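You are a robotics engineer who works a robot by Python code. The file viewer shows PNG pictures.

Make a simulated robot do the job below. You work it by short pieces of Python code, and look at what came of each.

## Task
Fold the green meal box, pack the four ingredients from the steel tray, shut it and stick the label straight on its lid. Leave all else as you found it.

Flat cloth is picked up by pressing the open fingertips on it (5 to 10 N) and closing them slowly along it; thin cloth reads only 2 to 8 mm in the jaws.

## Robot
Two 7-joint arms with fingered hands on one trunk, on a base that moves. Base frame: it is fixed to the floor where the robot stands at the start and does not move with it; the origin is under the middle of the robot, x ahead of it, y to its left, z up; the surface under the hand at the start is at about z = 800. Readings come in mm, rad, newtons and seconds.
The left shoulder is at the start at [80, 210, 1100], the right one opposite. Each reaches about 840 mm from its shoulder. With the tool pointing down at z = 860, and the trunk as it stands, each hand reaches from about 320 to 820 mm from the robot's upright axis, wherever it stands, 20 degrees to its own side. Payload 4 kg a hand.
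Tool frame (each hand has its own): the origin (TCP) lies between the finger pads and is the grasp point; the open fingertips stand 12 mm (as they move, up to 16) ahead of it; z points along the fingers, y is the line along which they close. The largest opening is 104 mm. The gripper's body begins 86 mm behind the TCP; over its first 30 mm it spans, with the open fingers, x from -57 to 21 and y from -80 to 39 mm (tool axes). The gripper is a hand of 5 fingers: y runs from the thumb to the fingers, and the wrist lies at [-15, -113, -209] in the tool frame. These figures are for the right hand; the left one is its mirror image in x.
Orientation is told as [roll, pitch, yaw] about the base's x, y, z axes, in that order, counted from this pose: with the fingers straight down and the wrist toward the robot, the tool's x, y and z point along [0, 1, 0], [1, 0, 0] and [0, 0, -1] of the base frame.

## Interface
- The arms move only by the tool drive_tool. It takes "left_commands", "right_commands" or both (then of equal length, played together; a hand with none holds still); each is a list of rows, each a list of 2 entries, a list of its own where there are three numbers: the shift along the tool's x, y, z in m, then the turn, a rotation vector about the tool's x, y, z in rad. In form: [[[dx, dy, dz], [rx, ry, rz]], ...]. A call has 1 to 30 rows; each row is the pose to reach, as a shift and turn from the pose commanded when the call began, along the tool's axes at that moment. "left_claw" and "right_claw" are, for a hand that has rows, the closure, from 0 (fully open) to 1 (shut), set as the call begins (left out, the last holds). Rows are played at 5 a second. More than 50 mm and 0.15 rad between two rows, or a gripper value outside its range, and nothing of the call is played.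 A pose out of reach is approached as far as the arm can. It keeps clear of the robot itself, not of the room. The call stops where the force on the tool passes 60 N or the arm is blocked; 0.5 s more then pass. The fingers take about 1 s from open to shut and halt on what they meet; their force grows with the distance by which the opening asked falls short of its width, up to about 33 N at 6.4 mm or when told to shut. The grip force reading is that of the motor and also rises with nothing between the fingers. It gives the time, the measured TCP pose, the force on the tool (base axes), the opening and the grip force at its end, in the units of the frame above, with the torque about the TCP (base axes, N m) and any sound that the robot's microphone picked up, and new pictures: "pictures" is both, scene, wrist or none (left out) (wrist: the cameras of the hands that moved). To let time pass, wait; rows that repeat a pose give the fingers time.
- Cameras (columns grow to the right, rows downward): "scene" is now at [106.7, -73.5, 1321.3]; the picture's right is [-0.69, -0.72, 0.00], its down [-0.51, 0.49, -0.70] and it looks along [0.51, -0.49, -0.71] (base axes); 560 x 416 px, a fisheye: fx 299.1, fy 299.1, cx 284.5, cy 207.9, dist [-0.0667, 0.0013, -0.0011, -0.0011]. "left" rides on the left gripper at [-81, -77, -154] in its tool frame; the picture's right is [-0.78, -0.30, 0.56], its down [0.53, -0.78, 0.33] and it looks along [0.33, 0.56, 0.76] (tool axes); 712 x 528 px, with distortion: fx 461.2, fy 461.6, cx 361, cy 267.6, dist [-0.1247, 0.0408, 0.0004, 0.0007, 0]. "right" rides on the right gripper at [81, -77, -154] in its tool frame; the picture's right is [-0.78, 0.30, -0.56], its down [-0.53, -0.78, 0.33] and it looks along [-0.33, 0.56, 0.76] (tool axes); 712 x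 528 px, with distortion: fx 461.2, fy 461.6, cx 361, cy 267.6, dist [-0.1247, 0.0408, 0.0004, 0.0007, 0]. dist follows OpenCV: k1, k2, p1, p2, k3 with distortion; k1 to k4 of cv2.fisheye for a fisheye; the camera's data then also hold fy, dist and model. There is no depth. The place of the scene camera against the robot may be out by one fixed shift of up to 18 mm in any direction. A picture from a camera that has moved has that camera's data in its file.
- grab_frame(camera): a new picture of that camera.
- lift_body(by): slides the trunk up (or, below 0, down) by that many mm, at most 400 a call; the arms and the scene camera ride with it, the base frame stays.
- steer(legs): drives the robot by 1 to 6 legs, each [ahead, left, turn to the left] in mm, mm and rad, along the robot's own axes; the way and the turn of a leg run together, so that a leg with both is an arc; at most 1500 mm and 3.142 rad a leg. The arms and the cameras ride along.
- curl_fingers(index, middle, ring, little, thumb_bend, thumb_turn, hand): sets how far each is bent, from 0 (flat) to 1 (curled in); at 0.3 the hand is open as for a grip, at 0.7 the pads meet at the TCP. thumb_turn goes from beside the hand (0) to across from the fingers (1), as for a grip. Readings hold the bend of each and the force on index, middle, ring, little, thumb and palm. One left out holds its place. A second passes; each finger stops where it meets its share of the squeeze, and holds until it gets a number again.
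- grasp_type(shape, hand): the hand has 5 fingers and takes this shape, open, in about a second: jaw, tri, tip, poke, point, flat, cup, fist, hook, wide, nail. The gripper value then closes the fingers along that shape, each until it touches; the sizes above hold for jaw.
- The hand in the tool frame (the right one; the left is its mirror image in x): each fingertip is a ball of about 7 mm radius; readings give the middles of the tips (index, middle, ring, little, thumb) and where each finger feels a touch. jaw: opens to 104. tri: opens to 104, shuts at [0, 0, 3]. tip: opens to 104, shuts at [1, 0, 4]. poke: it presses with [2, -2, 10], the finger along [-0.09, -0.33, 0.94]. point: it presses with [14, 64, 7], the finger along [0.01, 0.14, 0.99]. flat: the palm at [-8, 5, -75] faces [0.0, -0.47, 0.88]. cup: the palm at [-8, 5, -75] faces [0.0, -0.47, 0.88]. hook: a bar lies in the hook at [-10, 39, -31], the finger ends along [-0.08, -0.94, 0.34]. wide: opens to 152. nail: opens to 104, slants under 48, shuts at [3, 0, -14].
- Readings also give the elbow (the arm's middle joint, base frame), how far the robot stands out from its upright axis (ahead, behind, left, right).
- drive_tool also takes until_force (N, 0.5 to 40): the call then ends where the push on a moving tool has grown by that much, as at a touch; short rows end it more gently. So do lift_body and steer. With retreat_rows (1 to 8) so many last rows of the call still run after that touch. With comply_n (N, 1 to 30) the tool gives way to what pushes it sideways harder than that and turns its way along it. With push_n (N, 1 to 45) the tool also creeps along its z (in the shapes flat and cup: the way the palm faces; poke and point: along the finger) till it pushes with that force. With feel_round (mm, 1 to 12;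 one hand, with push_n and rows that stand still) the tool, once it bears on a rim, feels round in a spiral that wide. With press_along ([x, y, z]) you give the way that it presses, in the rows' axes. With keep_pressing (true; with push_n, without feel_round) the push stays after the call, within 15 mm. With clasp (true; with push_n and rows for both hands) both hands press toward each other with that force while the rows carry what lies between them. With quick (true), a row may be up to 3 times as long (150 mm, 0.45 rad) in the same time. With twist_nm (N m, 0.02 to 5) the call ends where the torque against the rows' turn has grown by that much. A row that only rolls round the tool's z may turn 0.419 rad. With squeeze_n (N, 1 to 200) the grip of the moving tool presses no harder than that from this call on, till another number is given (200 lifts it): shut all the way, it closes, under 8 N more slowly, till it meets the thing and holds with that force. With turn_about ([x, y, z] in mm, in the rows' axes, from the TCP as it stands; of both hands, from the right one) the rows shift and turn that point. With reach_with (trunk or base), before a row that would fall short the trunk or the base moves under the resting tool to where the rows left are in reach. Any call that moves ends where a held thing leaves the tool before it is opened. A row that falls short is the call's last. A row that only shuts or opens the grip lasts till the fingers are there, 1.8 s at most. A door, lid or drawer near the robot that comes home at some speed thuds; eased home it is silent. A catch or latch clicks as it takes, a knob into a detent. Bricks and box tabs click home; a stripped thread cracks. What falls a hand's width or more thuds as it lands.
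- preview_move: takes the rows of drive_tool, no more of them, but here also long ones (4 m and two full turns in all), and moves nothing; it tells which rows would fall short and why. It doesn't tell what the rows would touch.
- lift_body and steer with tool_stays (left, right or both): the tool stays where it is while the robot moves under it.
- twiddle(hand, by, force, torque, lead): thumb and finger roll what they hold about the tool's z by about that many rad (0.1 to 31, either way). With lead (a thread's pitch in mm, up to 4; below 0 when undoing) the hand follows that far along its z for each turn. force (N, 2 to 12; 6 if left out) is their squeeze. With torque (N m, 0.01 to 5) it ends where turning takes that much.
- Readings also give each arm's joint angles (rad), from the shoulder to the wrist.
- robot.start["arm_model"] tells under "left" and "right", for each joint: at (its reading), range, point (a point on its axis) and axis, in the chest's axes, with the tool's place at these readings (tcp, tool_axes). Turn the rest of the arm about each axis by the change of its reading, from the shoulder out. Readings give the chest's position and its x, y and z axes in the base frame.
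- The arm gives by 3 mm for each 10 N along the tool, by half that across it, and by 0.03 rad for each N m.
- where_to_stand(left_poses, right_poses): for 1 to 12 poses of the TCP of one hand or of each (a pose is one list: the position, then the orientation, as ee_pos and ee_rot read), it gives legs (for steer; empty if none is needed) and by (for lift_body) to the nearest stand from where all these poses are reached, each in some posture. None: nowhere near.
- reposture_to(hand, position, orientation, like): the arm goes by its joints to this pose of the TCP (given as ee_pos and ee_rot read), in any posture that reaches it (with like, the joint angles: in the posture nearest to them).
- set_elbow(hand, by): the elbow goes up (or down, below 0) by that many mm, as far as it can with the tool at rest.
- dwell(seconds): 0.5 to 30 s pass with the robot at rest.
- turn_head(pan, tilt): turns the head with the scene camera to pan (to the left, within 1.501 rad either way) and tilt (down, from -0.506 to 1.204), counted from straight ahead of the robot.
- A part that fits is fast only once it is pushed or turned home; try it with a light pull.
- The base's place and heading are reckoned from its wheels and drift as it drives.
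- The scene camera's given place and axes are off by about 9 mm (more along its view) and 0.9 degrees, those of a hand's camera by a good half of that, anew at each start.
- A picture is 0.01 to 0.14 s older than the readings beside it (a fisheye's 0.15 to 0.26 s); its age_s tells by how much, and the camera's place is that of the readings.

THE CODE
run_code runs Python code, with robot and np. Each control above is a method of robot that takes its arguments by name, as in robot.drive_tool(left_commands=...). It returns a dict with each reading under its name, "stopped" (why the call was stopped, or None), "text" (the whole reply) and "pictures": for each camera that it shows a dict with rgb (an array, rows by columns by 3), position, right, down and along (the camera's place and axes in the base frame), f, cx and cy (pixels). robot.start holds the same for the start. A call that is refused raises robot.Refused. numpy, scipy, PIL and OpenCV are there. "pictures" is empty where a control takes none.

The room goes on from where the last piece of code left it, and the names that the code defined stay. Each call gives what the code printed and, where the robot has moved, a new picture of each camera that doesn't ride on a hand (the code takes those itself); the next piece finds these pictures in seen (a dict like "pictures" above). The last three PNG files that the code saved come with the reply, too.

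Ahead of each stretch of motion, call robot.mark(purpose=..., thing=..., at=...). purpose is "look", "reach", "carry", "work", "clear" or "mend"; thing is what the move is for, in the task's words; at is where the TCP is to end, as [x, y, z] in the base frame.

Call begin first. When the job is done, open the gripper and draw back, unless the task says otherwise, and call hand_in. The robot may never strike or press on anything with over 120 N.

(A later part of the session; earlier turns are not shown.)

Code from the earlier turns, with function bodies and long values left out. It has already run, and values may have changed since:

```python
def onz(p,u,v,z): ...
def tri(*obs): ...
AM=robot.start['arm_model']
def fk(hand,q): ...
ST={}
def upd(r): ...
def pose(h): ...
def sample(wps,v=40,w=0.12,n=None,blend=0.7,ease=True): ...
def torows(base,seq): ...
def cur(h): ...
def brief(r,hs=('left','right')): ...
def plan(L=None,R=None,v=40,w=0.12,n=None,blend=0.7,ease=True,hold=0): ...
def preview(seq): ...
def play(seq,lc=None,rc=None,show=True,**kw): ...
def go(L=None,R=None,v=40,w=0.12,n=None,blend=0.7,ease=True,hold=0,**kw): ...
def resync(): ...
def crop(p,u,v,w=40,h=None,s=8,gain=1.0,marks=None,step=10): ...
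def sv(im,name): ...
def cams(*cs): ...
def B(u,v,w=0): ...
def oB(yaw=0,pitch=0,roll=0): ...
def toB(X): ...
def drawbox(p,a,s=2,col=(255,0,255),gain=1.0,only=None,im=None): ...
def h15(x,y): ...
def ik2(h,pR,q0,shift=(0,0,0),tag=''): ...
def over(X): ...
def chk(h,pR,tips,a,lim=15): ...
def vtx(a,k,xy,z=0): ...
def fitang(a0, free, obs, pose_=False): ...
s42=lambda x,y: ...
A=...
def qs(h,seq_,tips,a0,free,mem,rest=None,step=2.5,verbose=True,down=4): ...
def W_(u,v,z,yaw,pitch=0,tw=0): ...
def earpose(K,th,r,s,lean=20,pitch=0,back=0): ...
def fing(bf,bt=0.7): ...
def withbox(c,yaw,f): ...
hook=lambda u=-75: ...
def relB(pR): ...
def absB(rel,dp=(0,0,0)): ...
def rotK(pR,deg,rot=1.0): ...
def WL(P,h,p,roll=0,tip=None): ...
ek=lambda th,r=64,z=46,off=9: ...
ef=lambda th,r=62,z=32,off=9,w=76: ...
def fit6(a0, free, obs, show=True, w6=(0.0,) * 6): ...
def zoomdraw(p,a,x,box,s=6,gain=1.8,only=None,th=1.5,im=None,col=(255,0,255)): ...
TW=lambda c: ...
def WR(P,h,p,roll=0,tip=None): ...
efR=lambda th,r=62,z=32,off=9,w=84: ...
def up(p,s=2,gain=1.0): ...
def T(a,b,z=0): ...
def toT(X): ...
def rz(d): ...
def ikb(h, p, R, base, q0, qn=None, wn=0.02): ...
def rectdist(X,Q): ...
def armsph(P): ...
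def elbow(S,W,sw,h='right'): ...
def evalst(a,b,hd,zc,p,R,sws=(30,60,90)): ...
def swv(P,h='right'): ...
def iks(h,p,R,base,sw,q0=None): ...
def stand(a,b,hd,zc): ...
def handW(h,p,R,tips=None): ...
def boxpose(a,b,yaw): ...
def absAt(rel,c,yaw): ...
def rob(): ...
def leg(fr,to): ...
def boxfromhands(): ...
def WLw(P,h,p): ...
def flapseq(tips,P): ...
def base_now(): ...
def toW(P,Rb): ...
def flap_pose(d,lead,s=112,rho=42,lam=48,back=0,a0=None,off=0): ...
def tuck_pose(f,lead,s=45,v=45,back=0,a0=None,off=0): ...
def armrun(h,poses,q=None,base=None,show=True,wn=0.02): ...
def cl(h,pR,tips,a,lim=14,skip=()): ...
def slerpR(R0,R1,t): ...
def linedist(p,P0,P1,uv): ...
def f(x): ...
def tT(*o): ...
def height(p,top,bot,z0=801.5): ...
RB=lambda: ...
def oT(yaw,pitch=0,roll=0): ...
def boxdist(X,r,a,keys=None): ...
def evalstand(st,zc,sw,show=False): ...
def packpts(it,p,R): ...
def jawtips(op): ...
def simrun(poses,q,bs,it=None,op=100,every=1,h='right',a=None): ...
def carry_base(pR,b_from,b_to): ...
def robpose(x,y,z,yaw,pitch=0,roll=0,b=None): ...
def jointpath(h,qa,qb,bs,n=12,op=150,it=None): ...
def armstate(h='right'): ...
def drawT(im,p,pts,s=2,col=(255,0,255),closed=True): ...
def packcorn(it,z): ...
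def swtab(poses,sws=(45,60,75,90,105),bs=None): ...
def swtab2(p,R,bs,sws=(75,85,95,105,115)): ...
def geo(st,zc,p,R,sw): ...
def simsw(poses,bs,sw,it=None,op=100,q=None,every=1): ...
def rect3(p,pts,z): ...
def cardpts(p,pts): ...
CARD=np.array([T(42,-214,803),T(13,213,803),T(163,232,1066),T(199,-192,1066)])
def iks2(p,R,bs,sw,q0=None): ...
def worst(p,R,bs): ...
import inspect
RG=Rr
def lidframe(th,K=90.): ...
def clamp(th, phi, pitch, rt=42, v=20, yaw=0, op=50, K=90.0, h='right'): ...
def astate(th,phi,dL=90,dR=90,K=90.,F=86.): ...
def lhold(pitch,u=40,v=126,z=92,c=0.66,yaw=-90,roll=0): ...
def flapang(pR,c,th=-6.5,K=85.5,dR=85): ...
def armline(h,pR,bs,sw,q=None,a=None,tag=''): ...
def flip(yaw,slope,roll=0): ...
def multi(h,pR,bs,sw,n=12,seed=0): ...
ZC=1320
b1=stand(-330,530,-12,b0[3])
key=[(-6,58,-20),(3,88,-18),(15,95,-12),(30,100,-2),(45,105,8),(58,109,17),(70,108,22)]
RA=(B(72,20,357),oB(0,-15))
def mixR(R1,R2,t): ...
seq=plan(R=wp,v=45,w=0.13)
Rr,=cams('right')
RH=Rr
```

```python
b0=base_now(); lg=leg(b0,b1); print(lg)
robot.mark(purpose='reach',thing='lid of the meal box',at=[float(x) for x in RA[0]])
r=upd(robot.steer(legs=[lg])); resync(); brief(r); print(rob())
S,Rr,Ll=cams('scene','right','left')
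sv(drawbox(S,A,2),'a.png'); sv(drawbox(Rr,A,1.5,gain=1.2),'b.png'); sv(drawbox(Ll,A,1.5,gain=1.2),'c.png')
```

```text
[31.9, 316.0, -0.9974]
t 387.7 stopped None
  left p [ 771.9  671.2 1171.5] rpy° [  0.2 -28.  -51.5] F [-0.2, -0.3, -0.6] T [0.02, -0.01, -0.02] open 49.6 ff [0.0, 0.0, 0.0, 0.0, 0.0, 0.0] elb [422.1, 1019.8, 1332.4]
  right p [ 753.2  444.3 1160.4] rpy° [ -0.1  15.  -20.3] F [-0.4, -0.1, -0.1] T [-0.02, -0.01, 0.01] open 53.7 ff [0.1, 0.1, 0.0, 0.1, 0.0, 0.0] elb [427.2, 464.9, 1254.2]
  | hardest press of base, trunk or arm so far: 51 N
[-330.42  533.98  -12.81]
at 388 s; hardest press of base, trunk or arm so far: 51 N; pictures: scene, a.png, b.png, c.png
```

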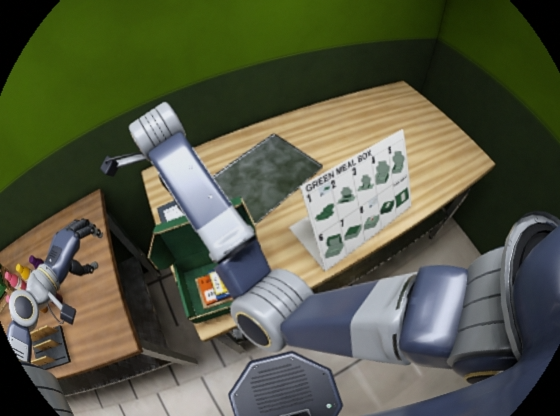

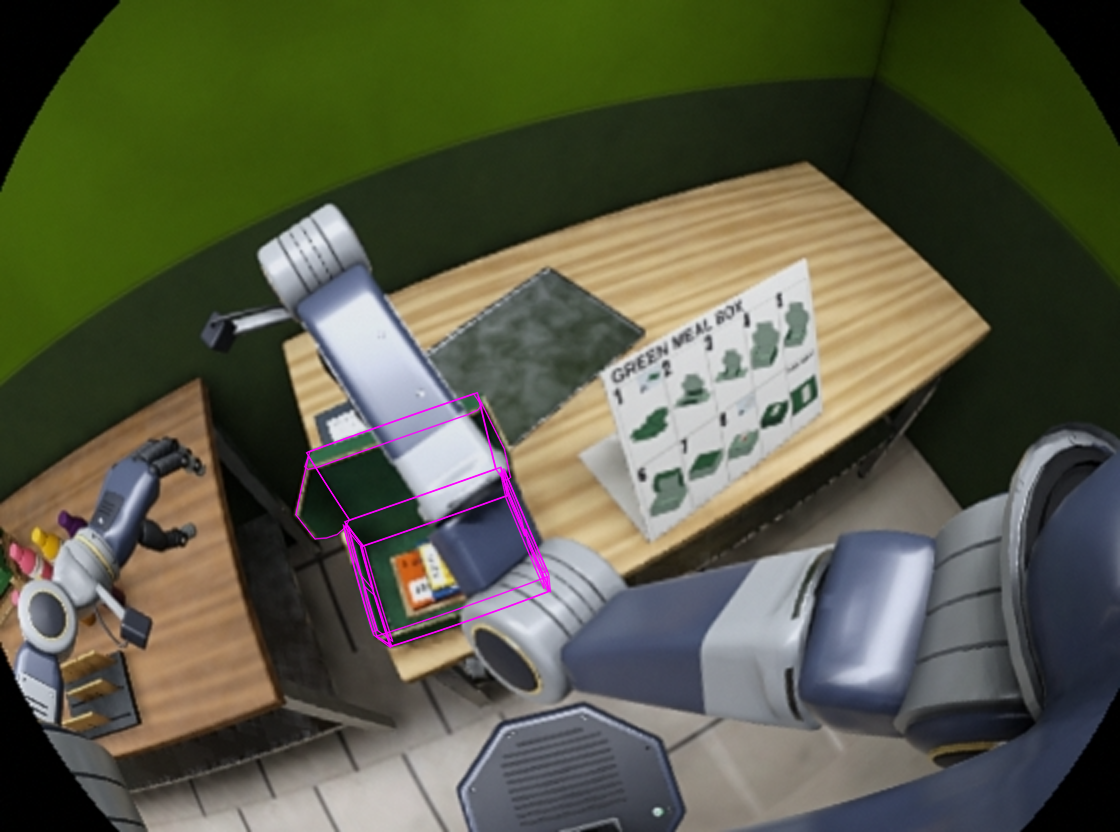

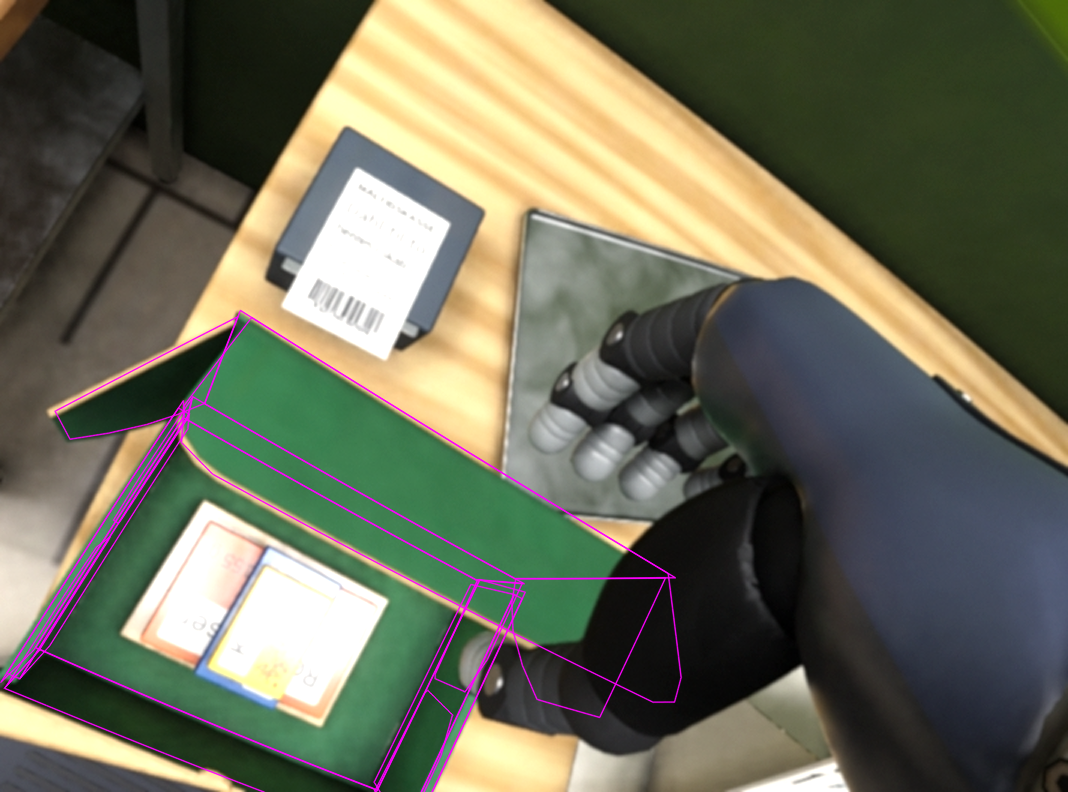

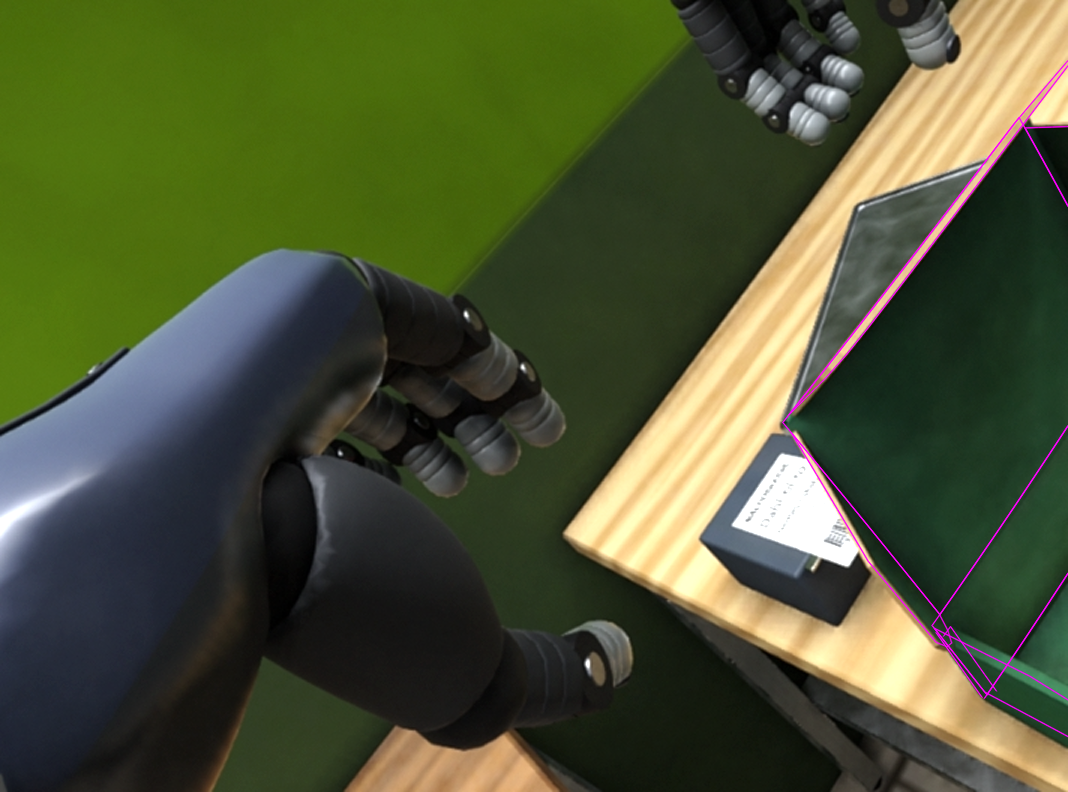

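```python
RI,LI,SI=Rr,Ll,S
sv(crop(RI,245,175,85,90,6,0.9,step=20),'a.png'); sv(crop(LI,530,350,70,75,7,0.9,step=20),'b.png')
def jsim(h,q0,q1,bs,n=8,tips=None,a=None):
    for t in np.linspace(0,1,n+1):
        q=q0+(q1-q0)*t; pp,RR,P,_=fk(h,q); Rb=rz(bs[2]); c=np.array([bs[0],bs[1],bs[3]]); p=Rb@pp+c; R=Rb@RR; P=P@Rb.T+c; X,r=armsph(P)
        print(round(t,2),'T',toT(p).round(0),'elb',toT(P[3]).round(0),'hand',boxdist(*handW(h,p,R,tips if tips is not None else TW(0.66)),a or A),'arm',boxdist(X,r,a or A),'card',round((rectdist(X,CARD)-r).min()))
bn=base_now(); q0=np.array(ST['right_joint angles'])
q1=armline('right',pose('right'),bn,40); jsim('right',q0,q1,bn,4)
b2=(bn[0],bn[1],bn[2],ZC)
LA=lhold(30,u=15,v=175,z=135)
for bs_,dz in ((b2,0),(bn,bn[3]-ZC)):
    q1=armline('left',(LA[0]+[0,0,dz],LA[1]),bs_,40); jsim('left',np.array(ST['left_joint angles']),q1,bs_)
```

```text
q [-0.18  0.99 -0.86  1.2   0.43 -1.63  0.85] e 0 0 L 474 sw 40 elb [ -55.  286. 1287.] wr [ 134.  495. 1392.] card 267 (214, 'tuck')
0.0 T [ 190.  506. 1162.] elb [-130.  448. 1253.] hand (57, 'tuck') arm (222, 'tuck') card 344
0.25 T [ 214.  524. 1201.] elb [-101.  414. 1259.] hand (91, 'tuck') arm (227, 'tuck') card 327
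0.5 T [ 220.  534. 1214.] elb [ -78.  375. 1266.] hand (105, 'tuck') arm (222, 'tuck') card 299
0.75 T [ 212.  529. 1200.] elb [ -63.  332. 1276.] hand (90, 'tuck') arm (219, 'tuck') card 277
1.0 T [ 191.  503. 1160.] elb [ -55.  286. 1287.] hand (55, 'tuck') arm (214, 'tuck') card 267
 q [ 1.18  0.68 -1.06  1.02  1.72 -1.71 -1.79] e 0 0 L 504 sw 40 elb [-115.  881. 1080.] wr [ 184.  904. 1053.] card 613 (207, 'dL')
0.0 T [ 156.  730. 1030.] elb [-265.  987. 1189.] hand (51, 'dL') arm (256, 'dL') card 614
0.12 T [ 78. 708. 923.] elb [-323.  930. 1137.] hand (63, 'dL') arm (249, 'oL') card 614
0.25 T [ 29. 622. 880.] elb [-346.  857. 1091.] hand (-8, 'iL') arm (182, 'oL') card 564
0.38 T [ 27. 526. 893.] elb [-331.  788. 1055.] hand (12, 'iL') arm (110, 'oL') card 493
0.5 T [ 59. 462. 935.] elb [-284.  739. 1030.] hand (20, 'F') arm (55, 'oL') card 435
0.62 T [102. 445. 973.] elb [-220.  725. 1020.] hand (40, 'dL') arm (52, 'dL') card 416
0.75 T [140. 480. 982.] elb [-158.  750. 1024.] hand (-10, 'dL') arm (28, 'dL') card 446
0.88 T [162. 566. 962.] elb [-118.  807. 1044.] hand (-14, 'dL') arm (96, 'dL') card 521
1.0 T [148. 703. 929.] elb [-115.  881. 1080.] hand (11, 'dL') arm (207, 'dL') card 613
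 q [ 1.18  0.68 -1.06  1.02  1.72 -1.71 -1.79] e 0 0 L 504 sw 40 elb [-115.  881. 1223.] wr [ 184.  904. 1196.] card 641 (258, 'dL')
0.0 T [ 156.  730. 1172.] elb [-265.  987. 1332.] hand (128, 'tuck') arm (329, 'tuck') card 653
0.12 T [  78.  708. 1065.] elb [-323.  930. 1279.] hand (83, 'dL') arm (303, 'dL') card 635
0.25 T [  29.  622. 1022.] elb [-346.  857. 1234.] hand (83, 'dL') arm (261, 'dL') card 584
0.38 T [  27.  526. 1036.] elb [-331.  788. 1197.] hand (85, 'tuck') arm (207, 'dL') card 512
0.5 T [  59.  462. 1078.] elb [-284.  739. 1173.] hand (36, 'tuck') arm (145, 'dL') card 449
0.62 T [ 102.  445. 1115.] elb [-220.  725. 1162.] hand (28, 'tuck') arm (89, 'tuck') card 424
0.75 T [ 140.  480. 1125.] elb [-158.  750. 1167.] hand (23, 'tuck') arm (89, 'tuck') card 453
0.88 T [ 162.  566. 1105.] elb [-118.  807. 1187.] hand (12, 'tuck') arm (161, 'tuck') card 532
1.0 T [ 148.  703. 1072.] elb [-115.  881. 1223.] hand (54, 'dL') arm (258, 'dL') card 641
at 388 s; hardest press of base, trunk or arm so far: 51 N; pictures: a.png, b.png
```

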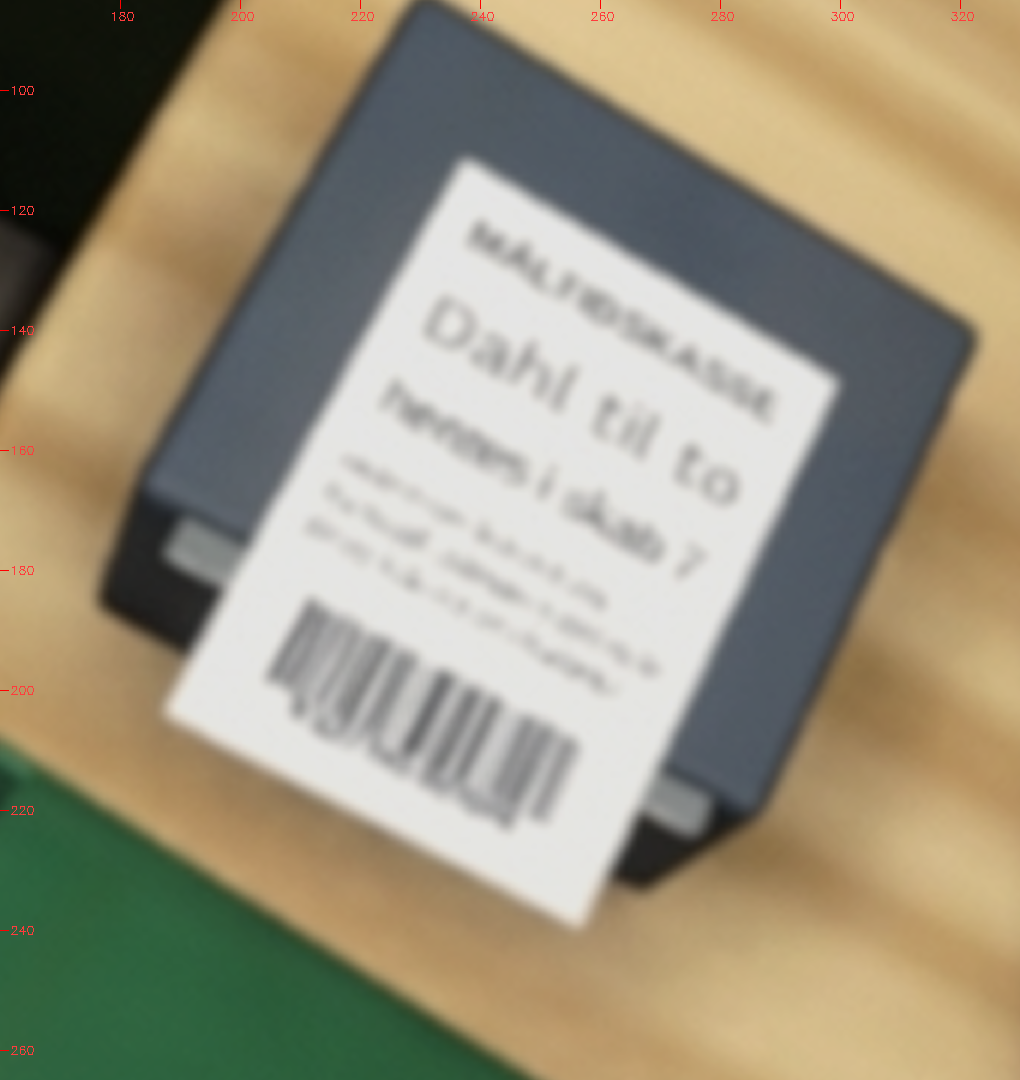

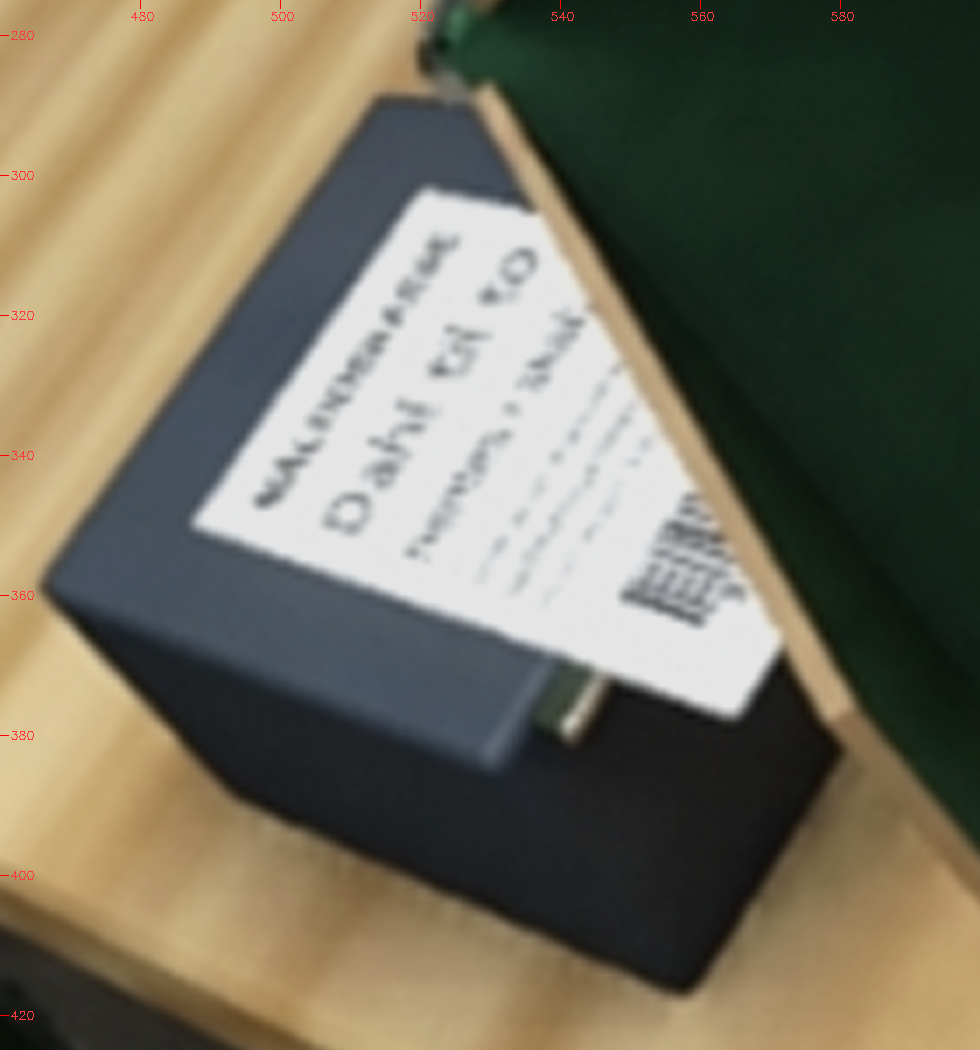

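```python
obsL={'BL':[(RI,237.5,110.8),(LI,487.2,349.8)],'BR':[(RI,300,148.3),(LI,520.8,301.7)],'FL':[(RI,187,203.8),(LI,565.3,377.9)]}
for k,o in obsL.items():
    X,e=tri(*o); print(k,toT(X).round(1),np.round(e,1))
for k,uv in (('BL',(237.5,110.8)),('BR',(300,148.3)),('FL',(187,203.8)),('FR',(257,240)),('lipL',(187,177.3)),('lipR',(276,224.5)),('dFL',(183,166)),('dFR',(286.5,221))):
    print(k,toT(onz(RI,*uv,874.3)).round(1))
for k,uv in (('BL',(487.2,349.8)),('BR',(520.8,301.7)),('FL',(565.3,377.9)),('lipL',(541.5,380.5)),('dFL',(530.5,384.5))):
    print('L',k,toT(onz(LI,*uv,874.3)).round(1))
LA=lhold(30,u=15,v=185,z=135)
seq=plan(L=[(LA[0]+[0,0,bn[3]-ZC],LA[1])],v=40,w=0.12); preview(seq)
o=armrun('left',seq['left'])
```

```text
BL [413.1 590.3 874. ] [0. 0.]
BR [412.4 513.3 873.8] [0.4 0.4]
FL [297.9 590.8 872.6] [0. 0.]
BL [412.9 590.3 874.3]
BR [412.4 513.7 874.3]
FL [297.4 590.8 874.3]
FR [296.9 513.9 874.3]
lipL [321.5 602.5 874.3]
lipR [321.2 502.7 874.3]
dFL [329.9 610.8 874.3]
dFR [330.1 494.  874.3]
L BL [412.7 590.5 874.3]
L BR [411.6 513.4 874.3]
L FL [296.6 591.5 874.3]
L lipL [320.  603.1 874.3]
L dFL [329.2 611.8 874.3]
every row is in reach
left fingertips at the last pose, as now bent (base frame): [[747.0, 631.0, 1085.0], [763.0, 625.0, 1085.0], [780.0, 622.0, 1088.0], [795.0, 621.0, 1100.0], [772.0, 684.0, 1052.0]]
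0 [-1.19 -1.05  1.22  1.92  1.77 -0.49 -0.92] 0.0 0.0 sw 74 elbow T [-263.  981. 1319.] wrist T [  15.  869. 1297.] card 655
1 [-1.22 -0.99  1.28  1.83  1.89 -0.65 -1.12] 0.0 0.0 sw 70 elbow T [-256.  971. 1301.] wrist T [  31.  883. 1285.] card 660
2 [-1.27 -0.95  1.33  1.73  1.98 -0.79 -1.27] 0.0 0.0 sw 68 elbow T [-243.  967. 1291.] wrist T [  49.  894. 1273.] card 665
3 [-1.34 -0.93  1.38  1.62  2.04 -0.92 -1.39] 0.0 0.0 sw 67 elbow T [-226.  965. 1285.] wrist T [  68.  904. 1261.] card 667
4 [-1.42 -0.92  1.42  1.52  2.09 -1.03 -1.49] 0.0 0.0 sw 67 elbow T [-206.  964. 1283.] wrist T [  88.  911. 1249.] card 668
5 [-1.51 -0.92  1.45  1.41  2.13 -1.14 -1.59] 0.0 0.0 sw 68 elbow T [-185.  963. 1282.] wrist T [ 109.  916. 1238.] card 668
6 [-1.61 -0.93  1.48  1.3   2.17 -1.24 -1.68] 0.0 0.0 sw 69 elbow T [-162.  960. 1283.] wrist T [ 130.  919. 1226.] card 666
7 [-1.71 -0.94  1.51  1.18  2.19 -1.34 -1.77] 0.0 0.0 sw 70 elbow T [-137.  956. 1285.] wrist T [ 152.  918. 1214.] card 663
8 [-1.81 -0.95  1.53  1.05  2.21 -1.44 -1.87] 0.0 0.0 sw 72 elbow T [-112.  949. 1288.] wrist T [ 174.  916. 1202.] card 657
9 [-1.84 -0.92  1.57  1.03  2.16 -1.49 -1.89] 2.9 1.0 sw 69 elbow T [-109.  943. 1281.] wrist T [ 178.  914. 1198.] card 655
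at 388 s; hardest press of base, trunk or arm so far: 51 N; pictures: scene
```

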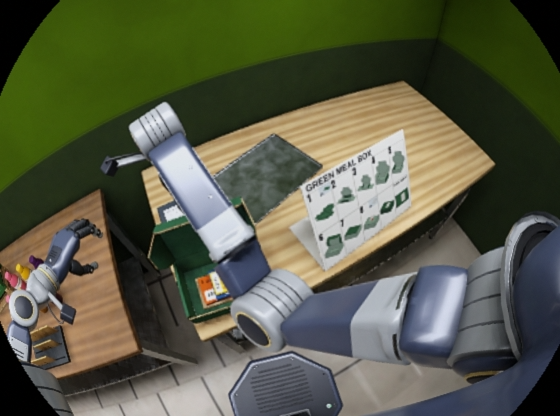

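```python
q=np.array(ST['left_joint angles'])
for sw in (70,50,30,15,5,0,-5,-15):
    q=armline('left',pose('left'),bn,sw,q,tag=str(sw))
    if sw==0: qz=q.copy()
print(AM['left']['axis'][:3])
q=qz
o=armrun('left',seq['left'],q=qz)
print(robot.preview_move(left_commands=torows(cur('left'),seq['left']))['text'])
```

```text
70 q [-1.15 -1.01  1.23  1.97  1.6  -0.5  -0.76] e 0 0 L 299 sw 70 elb [-272.  971. 1307.] wr [   8.  861. 1303.] card 651 (327, 'tuck')
50 q [-1.05 -0.73  1.35  1.97  1.42 -0.79 -0.79] e 0 0 L 299 sw 50 elb [-282.  910. 1241.] wr [   8.  861. 1303.] card 651 (327, 'tuck')
30 q [-0.97 -0.44  1.48  1.97  1.28 -1.07 -0.87] e 0 0 L 299 sw 30 elb [-270.  835. 1192.] wr [   8.  861. 1303.] card 651 (327, 'tuck')
15 q [-0.96 -0.22  1.61  1.97  1.16 -1.28 -0.95] e 0 0 L 299 sw 15 elb [-248.  775. 1170.] wr [   8.  861. 1303.] card 632 (326, 'tuck')
5 q [-1.12 -0.08  1.87  1.97  1.08 -1.41 -1.01] e 0 0 L 299 sw 5 elb [-227.  735. 1163.] wr [   8.  861. 1303.] card 592 (319, 'tuck')
0 q [-1.74 -0.03  2.54  1.97  1.05 -1.46 -1.04] e 0 0 L 299 sw 1 elb [-217.  720. 1162.] wr [   8.  861. 1303.] card 574 (314, 'tuck')
-5 q [-1.74 -0.03  2.54  1.97  1.05 -1.46 -1.04] e 0 0 L 299 sw 1 elb [-217.  720. 1162.] wr [   8.  861. 1303.] card 574 (314, 'tuck')
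-15 q [-1.74 -0.03  2.54  1.97  1.05 -1.46 -1.04] e 0 0 L 299 sw 1 elb [-217.  720. 1162.] wr [   8.  861. 1303.] card 574 (314, 'tuck')
[[-0.002, 0.0017, 1.0], [-0.568, -0.823, 0.0003], [-0.6819, 0.4708, 0.5597]]
0 [-1.75 -0.06  2.53  1.92  1.09 -1.49 -1.08] 0.0 0.0 sw 2 elbow T [-214.  728. 1162.] wrist T [  15.  869. 1297.] card 579
1 [-1.75 -0.12  2.53  1.83  1.17 -1.54 -1.16] 0.0 0.0 sw 5 elbow T [-207.  745. 1163.] wrist T [  31.  883. 1285.] card 589
2 [-1.77 -0.18  2.52  1.73  1.23 -1.58 -1.24] 0.0 0.0 sw 7 elbow T [-199.  762. 1164.] wrist T [  49.  894. 1273.] card 600
3 [-1.8  -0.25  2.51  1.62  1.3  -1.63 -1.32] 0.0 0.0 sw 10 elbow T [-189.  779. 1168.] wrist T [  68.  904. 1261.] card 610
4 [-1.83 -0.31  2.49  1.52  1.35 -1.67 -1.4 ] 0.0 0.0 sw 12 elbow T [-179.  796. 1172.] wrist T [  88.  911. 1249.] card 620
5 [-1.84 -0.39  2.42  1.41  1.42 -1.69 -1.48] 0.0 0.0 sw 17 elbow T [-169.  816. 1179.] wrist T [ 109.  916. 1238.] card 633
6 [-1.84 -0.48  2.31  1.3   1.51 -1.7  -1.56] 0.0 0.0 sw 23 elbow T [-158.  840. 1190.] wrist T [ 130.  919. 1226.] card 644
7 [-1.84 -0.59  2.15  1.18  1.64 -1.68 -1.65] 0.0 0.0 sw 33 elbow T [-144.  870. 1207.] wrist T [ 152.  918. 1214.] card 653
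8 [-1.84 -0.78  1.83  1.06  1.92 -1.58 -1.79] 0.1 0.0 sw 53 elbow T [-124.  915. 1245.] wrist T [ 174.  916. 1202.] card 657
9 [-1.84 -0.92  1.58  1.03  2.16 -1.49 -1.89] 2.9 1.0 sw 69 elbow T [-110.  942. 1280.] wrist T [ 178.  914. 1198.] card 655
every row is in reach
left fingertips at the last pose, as now bent (base frame): [[747.0, 631.0, 1085.0], [763.0, 625.0, 1085.0], [780.0, 622.0, 1088.0], [795.0, 621.0, 1100.0], [772.0, 684.0, 1052.0]]
at 388 s; hardest press of base, trunk or arm so far: 51 N; pictures: scene
```

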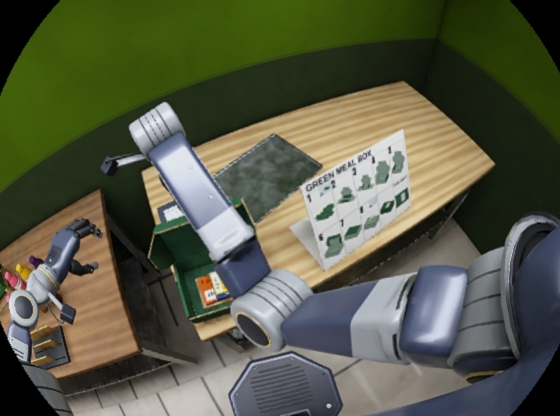

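```python
q=np.array(ST['left_joint angles'])
for sw in (50,30,15,10): q=iks('left',*pose('left'),bn,sw,q0=q)[0]
qa=q; print(qa.round(2))
for sw in (15,30):
  for LAx in (lhold(30,u=15,v=195,z=140),):
    q1=armline('left',(LAx[0]+[0,0,bn[3]-ZC],LAx[1]),bn,sw); jsim('left',qa,q1,bn)
# same tool pose, other branch
for sw in (10,30):
    for q1 in multi('left',pose('left'),bn,sw,14): print(sw,q1.round(2))
```

```text
[-0.99 -0.15  1.69  1.97  1.12 -1.34 -0.98]
 q [ 0.93  0.57 -0.43  0.98  1.33 -1.96 -1.82] e 0 0 L 511 sw 15 elb [ -98.  824. 1200.] wr [ 186.  923. 1201.] card 615 (259, 'dL')
0.0 T [ 156.  728. 1171.] elb [-238.  755. 1165.] hand (126, 'tuck') arm (324, 'tuck') card 614
0.12 T [ 146.  686. 1135.] elb [-232.  728. 1163.] hand (71, 'tuck') arm (287, 'tuck') card 589
0.25 T [ 146.  644. 1119.] elb [-216.  708. 1162.] hand (34, 'tuck') arm (250, 'tuck') card 562
0.38 T [ 153.  611. 1118.] elb [-191.  697. 1163.] hand (21, 'tuck') arm (218, 'tuck') card 539
0.5 T [ 164.  594. 1122.] elb [-162.  699. 1166.] hand (23, 'tuck') arm (197, 'tuck') card 525
0.62 T [ 174.  596. 1124.] elb [-133.  714. 1170.] hand (14, 'tuck') arm (191, 'tuck') card 525
0.75 T [ 178.  618. 1117.] elb [-110.  742. 1178.] hand (23, 'tuck') arm (202, 'tuck') card 540
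0.88 T [ 173.  661. 1100.] elb [ -97.  780. 1187.] hand (27, 'tuck') arm (223, 'dL') card 571
1.0 T [ 150.  723. 1077.] elb [ -98.  824. 1200.] hand (67, 'dL') arm (259, 'dL') card 615
 q [ 1.1   0.64 -0.81  0.98  1.57 -1.84 -1.81] e 0 0 L 511 sw 30 elb [-108.  861. 1214.] wr [ 186.  923. 1201.] card 644 (271, 'dL')
0.0 T [ 156.  728. 1171.] elb [-238.  755. 1165.] hand (126, 'tuck') arm (324, 'tuck') card 614
0.12 T [ 150.  672. 1143.] elb [-231.  726. 1163.] hand (67, 'tuck') arm (280, 'tuck') card 586
0.25 T [ 154.  620. 1140.] elb [-212.  706. 1162.] hand (45, 'tuck') arm (237, 'tuck') card 554
0.38 T [ 165.  582. 1150.] elb [-183.  698. 1164.] hand (25, 'tuck') arm (202, 'tuck') card 529
0.5 T [ 178.  563. 1161.] elb [-151.  705. 1167.] hand (23, 'tuck') arm (182, 'tuck') card 516
0.62 T [ 189.  567. 1163.] elb [-121.  728. 1174.] hand (26, 'tuck') arm (181, 'tuck') card 522
0.75 T [ 192.  595. 1148.] elb [-101.  764. 1183.] hand (24, 'tuck') arm (198, 'tuck') card 547
0.88 T [ 182.  648. 1117.] elb [ -96.  811. 1196.] hand (29, 'tuck') arm (230, 'dL') card 589
1.0 T [ 150.  723. 1077.] elb [-108.  861. 1214.] hand (67, 'dL') arm (271, 'dL') card 644
10 [ 1.84  0.05 -1.06  1.97 -2.08  1.44  2.11]
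10 [ 1.84  0.05 -1.06  1.97  1.06 -1.44 -1.03]
10 [-0.99 -0.15  1.69  1.97  1.12 -1.34 -0.98]
30 [-0.97 -0.44  1.48  1.97  1.28 -1.07 -0.87]
at 388 s; hardest press of base, trunk or arm so far: 51 N; pictures: none, as the robot has not moved
```

```python
pl,Rl=pose('left')
for dz,da in ((-95,0),(-95,-25)):
    Lm=(pl+[0,0,dz]+rz(-13.6)@np.array([da,0,0]),Rl)
    q=armrun('left',[Lm],show=False)[0][0]
    for sw in (60,40,25,15,8,3,0,-3): q=armline('left',Lm,bn,sw,q,tag=str(sw))
    LAh=lhold(30,u=15,v=190,z=140); LAh=(LAh[0]+[0,0,bn[3]-ZC],LAh[1])
    s=sample([Lm,LAh],40,0.12); o=armrun('left',s,q=q)
    print(robot.preview_move(left_commands=torows(cur('left'),[Lm]))['text'][:100])
```

```text
60 q [-1.05 -0.76  1.1   1.73  1.7  -0.53 -1.19] e 0 0 L 359 sw 60 elb [-284.  920. 1250.] wr [   8.  861. 1208.] card 625 (278, 'dL')
40 q [-0.86 -0.52  1.18  1.73  1.47 -0.8  -1.19] e 0 0 L 359 sw 40 elb [-293.  850. 1205.] wr [   8.  861. 1208.] card 625 (278, 'dL')
25 q [-0.68 -0.33  1.18  1.73  1.33 -0.99 -1.23] e 0 0 L 359 sw 25 elb [-284.  793. 1181.] wr [   8.  861. 1208.] card 625 (278, 'dL')
15 q [-0.47 -0.21  1.09  1.73  1.23 -1.12 -1.27] e 0 0 L 359 sw 15 elb [-271.  754. 1171.] wr [   8.  861. 1208.] card 616 (278, 'dL')
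8 q [-0.16 -0.13  0.87  1.73  1.17 -1.21 -1.31] e 0 0 L 359 sw 8 elb [-258.  728. 1167.] wr [   8.  861. 1208.] card 600 (278, 'dL')
3 q [ 0.31 -0.09  0.45  1.73  1.12 -1.27 -1.34] e 0 0 L 359 sw 3 elb [-248.  709. 1165.] wr [   8.  861. 1208.] card 584 (278, 'dL')
0 q [ 0.77 -0.08  0.03  1.73  1.09 -1.3  -1.36] e 0 0 L 359 sw 0 elb [-241.  699. 1165.] wr [   8.  861. 1208.] card 572 (278, 'dL')
-3 q [ 1.24 -0.09 -0.4   1.73  1.06 -1.34 -1.38] e 0 0 L 359 sw -3 elb [-234.  688. 1165.] wr [   8.  861. 1208.] card 560 (278, 'dL')
0 [ 1.23 -0.05 -0.4   1.7   1.09 -1.38 -1.39] 0.0 0.0 sw -2 elbow T [-228.  698. 1164.] wrist T [  15.  869. 1208.] card 564
1 [ 1.22  0.03 -0.41  1.63  1.14 -1.47 -1.43] 0.0 0.0 sw 1 elbow T [-216.  718. 1162.] wrist T [  31.  883. 1207.] card 572
2 [ 1.21  0.11 -0.42  1.55  1.18 -1.54 -1.47] 0.0 0.0 sw 3 elbow T [-203.  738. 1162.] wrist T [  49.  896. 1206.] card 581
3 [ 1.19  0.18 -0.44  1.48  1.22 -1.61 -1.51] 0.0 0.0 sw 5 elbow T [-190.  757. 1164.] wrist T [  68.  906. 1205.] card 591
4 [ 1.16  0.26 -0.46  1.39  1.27 -1.67 -1.55] 0.0 0.0 sw 8 elbow T [-176.  775. 1168.] wrist T [  88.  914. 1204.] card 600
5 [ 1.13  0.33 -0.48  1.31  1.3  -1.73 -1.6 ] 0.0 0.0 sw 10 elbow T [-161.  792. 1173.] wrist T [ 109.  919. 1204.] card 609
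6 [ 1.09  0.4  -0.49  1.22  1.34 -1.79 -1.65] 0.0 0.0 sw 13 elbow T [-146.  806. 1180.] wrist T [ 131.  922. 1203.] card 616
7 [ 1.05  0.47 -0.51  1.13  1.37 -1.84 -1.71] 0.0 0.0 sw 15 elbow T [-129.  819. 1188.] wrist T [ 153.  923. 1202.] card 620
8 [ 1.01  0.54 -0.53  1.04  1.39 -1.9  -1.77] 0.0 0.0 sw 18 elbow T [-112.  828. 1197.] wrist T [ 175.  920. 1201.] card 622
9 [ 0.98  0.58 -0.54  0.99  1.4  -1.92 -1.8 ] 0.0 0.0 sw 19 elbow T [-103.  832. 1202.] wrist T [ 185.  918. 1201.] card 622
every row is in reach
left fingertips at the last pose, as now bent (base frame): [[788.0, 643.0, 10
60 q [-0.91 -0.76  1.01  1.79  1.7  -0.56 -1.24] e 0 0 L 345 sw 60 elb [-311.  909. 1252.] wr [ -17.  861. 1208.] card 632 (292, 'dL')
40 q [-0.68 -0.53  1.05  1.79  1.48 -0.83 -1.23] e 0 0 L 345 sw 40 elb [-317.  837. 1208.] wr [ -17.  861. 1208.] card 632 (292, 'dL')
25 q [-0.42 -0.35  0.98  1.79  1.34 -1.03 -1.27] e 0 0 L 345 sw 25 elb [-305.  778. 1185.] wr [ -17.  861. 1208.] card 631 (292, 'dL')
15 q [-0.14 -0.25  0.82  1.79  1.25 -1.16 -1.31] e 0 0 L 345 sw 15 elb [-290.  739. 1175.] wr [ -17.  861. 1208.] card 620 (292, 'dL')
8 q [ 0.21 -0.18  0.55  1.79  1.18 -1.25 -1.35] e 0 0 L 345 sw 8 elb [-276.  713. 1171.] wr [ -17.  861. 1208.] card 602 (292, 'dL')
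3 q [ 0.58 -0.16  0.24  1.79  1.13 -1.31 -1.38] e 0 0 L 345 sw 3 elb [-264.  694. 1169.] wr [ -17.  861. 1208.] card 583 (292, 'dL')
0 q [ 0.84 -0.15  0.02  1.79  1.11 -1.35 -1.4 ] e 0 0 L 345 sw 0 elb [-257.  684. 1169.] wr [ -17.  861. 1208.] card 571 (292, 'dL')
-3 q [ 1.11 -0.16 -0.21  1.79  1.08 -1.39 -1.42] e 0 0 L 345 sw -3 elb [-249.  674. 1169.] wr [ -17.  861. 1208.] card 559 (292, 'dL')
0 [ 1.1  -0.11 -0.21  1.75  1.09 -1.43 -1.43] 0.0 0.0 sw -2 elbow T [-241.  683. 1167.] wrist T [  -9.  869. 1208.] card 561
1 [ 1.09 -0.03 -0.22  1.68  1.12 -1.52 -1.46] 0.0 0.0 sw -1 elbow T [-226.  703. 1163.] wrist T [  10.  883. 1207.] card 566
2 [ 1.08  0.05 -0.23  1.6   1.15 -1.6  -1.49] 0.0 0.0 sw 1 elbow T [-210.  722. 1162.] wrist T [  31.  896. 1206.] card 572
3 [ 1.07  0.13 -0.25  1.52  1.18 -1.67 -1.53] 0.0 0.0 sw 2 elbow T [-195.  740. 1162.] wrist T [  52.  906. 1205.] card 579
4 [ 1.05  0.21 -0.27  1.43  1.21 -1.74 -1.57] 0.0 0.0 sw 4 elbow T [-178.  758. 1165.] wrist T [  75.  914. 1204.] card 586
5 [ 1.02  0.29 -0.29  1.34  1.24 -1.8  -1.61] 0.0 0.0 sw 6 elbow T [-162.  774. 1169.] wrist T [  99.  919. 1204.] card 593
6 [ 0.99  0.36 -0.32  1.25  1.26 -1.85 -1.66] 0.0 0.0 sw 7 elbow T [-144.  789. 1175.] wrist T [ 124.  922. 1203.] card 599
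7 [ 0.96  0.44 -0.34  1.15  1.28 -1.9  -1.72] 0.0 0.0 sw 10 elbow T [-126.  801. 1183.] wrist T [ 148.  923. 1202.] card 604
8 [ 0.92  0.52 -0.36  1.05  1.29 -1.95 -1.78] 0.0 0.0 sw 12 elbow T [-107.  812. 1192.] wrist T [ 173.  920. 1201.] card 607
9 [ 0.9   0.55 -0.38  0.99  1.3  -1.97 -1.82] 0.0 0.0 sw 13 elbow T [ -97.  817. 1198.] wrist T [ 185.  918. 1201.] card 608
every row is in reach
left fingertips at the last pose, as now bent (base frame): [[763.0, 649.0, 10
at 388 s; hardest press of base, trunk or arm so far: 51 N; pictures: scene
```

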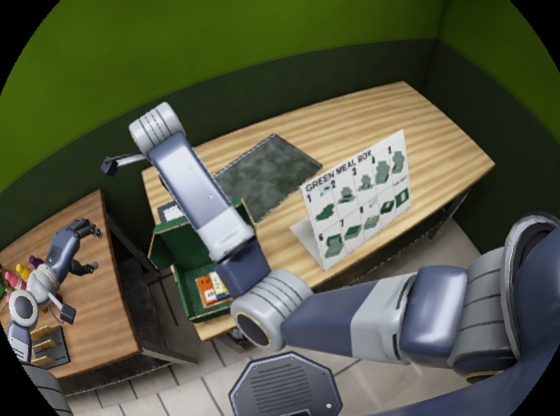

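```python
for zc in (1320,1350):
    print(zc)
    q=np.array(ST['right_joint angles'])
    for z in np.linspace(bn[3],zc,6): q,e1,e2,P=ikb('right',*pose('right'),(bn[0],bn[1],bn[2],z),q)
    b2=(bn[0],bn[1],bn[2],zc)
    s=sample([pose('right')]+[clamp(th,phi,pit)[0] for th,phi,pit in key]+[(B(-60,20,95),oB(0,20))],30,0.12)
    o=armrun('right',s,q=q,base=b2)
```

```text
1320
0 [-0.82  1.14  0.37  1.16 -0.53 -1.88  0.23] 0.0 0.0 sw -19 elbow T [ -81.  467. 1180.] wrist T [ 143.  495. 1379.] card 304
1 [-0.8   1.13  0.39  1.08 -0.51 -1.81  0.24] 0.0 0.0 sw -20 elbow T [ -80.  462. 1175.] wrist T [ 160.  495. 1353.] card 294
2 [-0.78  1.12  0.4   1.   -0.5  -1.74  0.25] 0.0 0.0 sw -21 elbow T [ -79.  458. 1173.] wrist T [ 177.  495. 1327.] card 283
3 [-0.79  1.07  0.41  1.02 -0.48 -1.72  0.26] 0.0 0.0 sw -20 elbow T [ -87.  456. 1160.] wrist T [ 173.  497. 1306.] card 277
4 [-0.85  0.96  0.41  1.17 -0.48 -1.73  0.27] 0.0 0.0 sw -19 elbow T [-111.  457. 1133.] wrist T [ 142.  500. 1290.] card 280
5 [-0.92  0.83  0.41  1.35 -0.47 -1.72  0.29] 0.0 0.0 sw -17 elbow T [-142.  453. 1104.] wrist T [ 101.  504. 1273.] card 289
6 [-1.    0.67  0.39  1.52 -0.48 -1.67  0.35] 0.0 0.0 sw -14 elbow T [-180.  439. 1074.] wrist T [  53.  509. 1251.] card 300
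7 [-1.08  0.5   0.36  1.66 -0.5  -1.57  0.45] 0.0 0.0 sw -10 elbow T [-219.  414. 1048.] wrist T [   5.  514. 1222.] card 314
8 [-1.16  0.33  0.32  1.74 -0.55 -1.45  0.6 ] 0.0 0.0 sw -6 elbow T [-254.  380. 1031.] wrist T [ -37.  519. 1186.] card 321
9 [-1.22  0.18  0.28  1.76 -0.65 -1.31  0.78] 0.0 0.0 sw -3 elbow T [-282.  345. 1022.] wrist T [ -74.  523. 1146.] card 324
10 [-1.27  0.07  0.23  1.72 -0.79 -1.2   0.98] 0.0 0.0 sw -1 elbow T [-300.  316. 1020.] wrist T [-102.  525. 1104.] card 324
11 [-1.3   0.01  0.2   1.65 -0.89 -1.14  1.15] 0.0 0.0 sw 0 elbow T [-309.  299. 1021.] wrist T [-119.  527. 1067.] card 323
12 [-1.31 -0.01  0.19  1.63 -0.89 -1.13  1.19] 0.0 0.0 sw 0 elbow T [-310.  296. 1021.] wrist T [-122.  528. 1056.] card 321
1350
0 [-0.82  1.08  0.38  1.18 -0.52 -1.82  0.24] 0.0 0.0 sw -19 elbow T [ -91.  463. 1192.] wrist T [ 143.  495. 1379.] card 310
1 [-0.81  1.07  0.4   1.09 -0.5  -1.76  0.25] 0.0 0.0 sw -20 elbow T [ -89.  459. 1189.] wrist T [ 160.  495. 1353.] card 299
2 [-0.78  1.06  0.41  0.99 -0.48 -1.69  0.27] 0.0 0.0 sw -20 elbow T [ -87.  454. 1188.] wrist T [ 177.  495. 1327.] card 288
3 [-0.8   1.01  0.42  1.01 -0.47 -1.66  0.27] 0.0 0.0 sw -20 elbow T [ -95.  452. 1177.] wrist T [ 173.  497. 1306.] card 282
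4 [-0.85  0.91  0.43  1.15 -0.46 -1.67  0.29] 0.0 0.0 sw -19 elbow T [-120.  452. 1151.] wrist T [ 142.  500. 1290.] card 284
5 [-0.93  0.77  0.42  1.33 -0.46 -1.65  0.32] 0.0 0.0 sw -17 elbow T [-153.  446. 1123.] wrist T [ 101.  504. 1273.] card 291
6 [-1.01  0.61  0.4   1.49 -0.46 -1.59  0.39] 0.0 0.0 sw -13 elbow T [-191.  430. 1095.] wrist T [  53.  509. 1251.] card 302
7 [-1.09  0.44  0.37  1.62 -0.49 -1.49  0.5 ] 0.0 0.0 sw -9 elbow T [-230.  403. 1072.] wrist T [   5.  514. 1222.] card 315
8 [-1.17  0.28  0.33  1.68 -0.55 -1.36  0.65] 0.0 0.0 sw -6 elbow T [-264.  369. 1057.] wrist T [ -37.  519. 1186.] card 326
9 [-1.23  0.14  0.28  1.69 -0.66 -1.23  0.85] 0.0 0.0 sw -3 elbow T [-289.  335. 1051.] wrist T [ -74.  523. 1146.] card 330
10 [-1.28  0.04  0.24  1.64 -0.81 -1.13  1.07] 0.0 0.0 sw -1 elbow T [-304.  309. 1050.] wrist T [-102.  525. 1104.] card 331
11 [-1.31 -0.01  0.21  1.56 -0.93 -1.07  1.24] 0.0 0.0 sw 0 elbow T [-310.  296. 1051.] wrist T [-119.  527. 1067.] card 329
12 [-1.31 -0.01  0.2   1.53 -0.93 -1.07  1.28] 0.0 0.0 sw 0 elbow T [-311.  294. 1051.] wrist T [-122.  528. 1056.] card 327
at 388 s; hardest press of base, trunk or arm so far: 51 N; pictures: none, as the robot has not moved
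```

```python
ZC=1340
LA=lhold(32,u=15,v=185,z=128)
robot.mark(purpose='reach',thing='left wall and side flap of the meal box',at=[float(x) for x in LA[0]])
pl,Rl=pose('left')
Lm=(pl+[0,0,-105]+rz(-13.6)@np.array([-12,5,0]),Rl)
r=go(L=[Lm],v=45); armstate('left')
r=upd(robot.set_elbow(hand='left',by=-130)); print(r['text'][-300:]); armstate('left')
```

```text
t 389.5 stopped None
  left p [ 763.7  677.9 1066.3] rpy° [  0.1 -28.1 -51.3] F [0.8, -0.1, -0.7] T [-0.01, 0.01, 0.03] open 49.6 ff [0.0, 0.0, 0.0, 0.0, 0.1, 0.1] elb [372.0, 954.6, 1247.5]
  | left joints allow a turn about the tool's z of: [2.094, -0.175]
  | hardest press of base, trunk or arm so far: 51 N
q [-0.97 -0.74  1.06  1.72  1.74 -0.56 -1.28] swivel 59.4 elbow [-300.  910. 1248.] card 631 box (282, 'dL') chest z 1462.5
0, 2.0]
robot x, y, heading: [253.7, 596.8, -0.461]
stands out: [590.0, 270.0, 454.0, 300.0]
chest position: [259.1, 595.9, 1461.5]
chest axes: [[0.896, -0.444, -0.0021], [0.444, 0.896, -0.0008], [0.0022, -0.0002, 1.0]]
head pan, tilt: [-0.269, 0.979]
hardest press of base, trunk or arm so far: 51 N
q [-0.35 -0.23  1.    1.71  1.27 -1.12 -1.34] swivel 16.3 elbow [-285.  747. 1172.] card 622 box (282, 'dL') chest z 1461.5
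at 391 s; hardest press of base, trunk or arm so far: 51 N; pictures: scene
```

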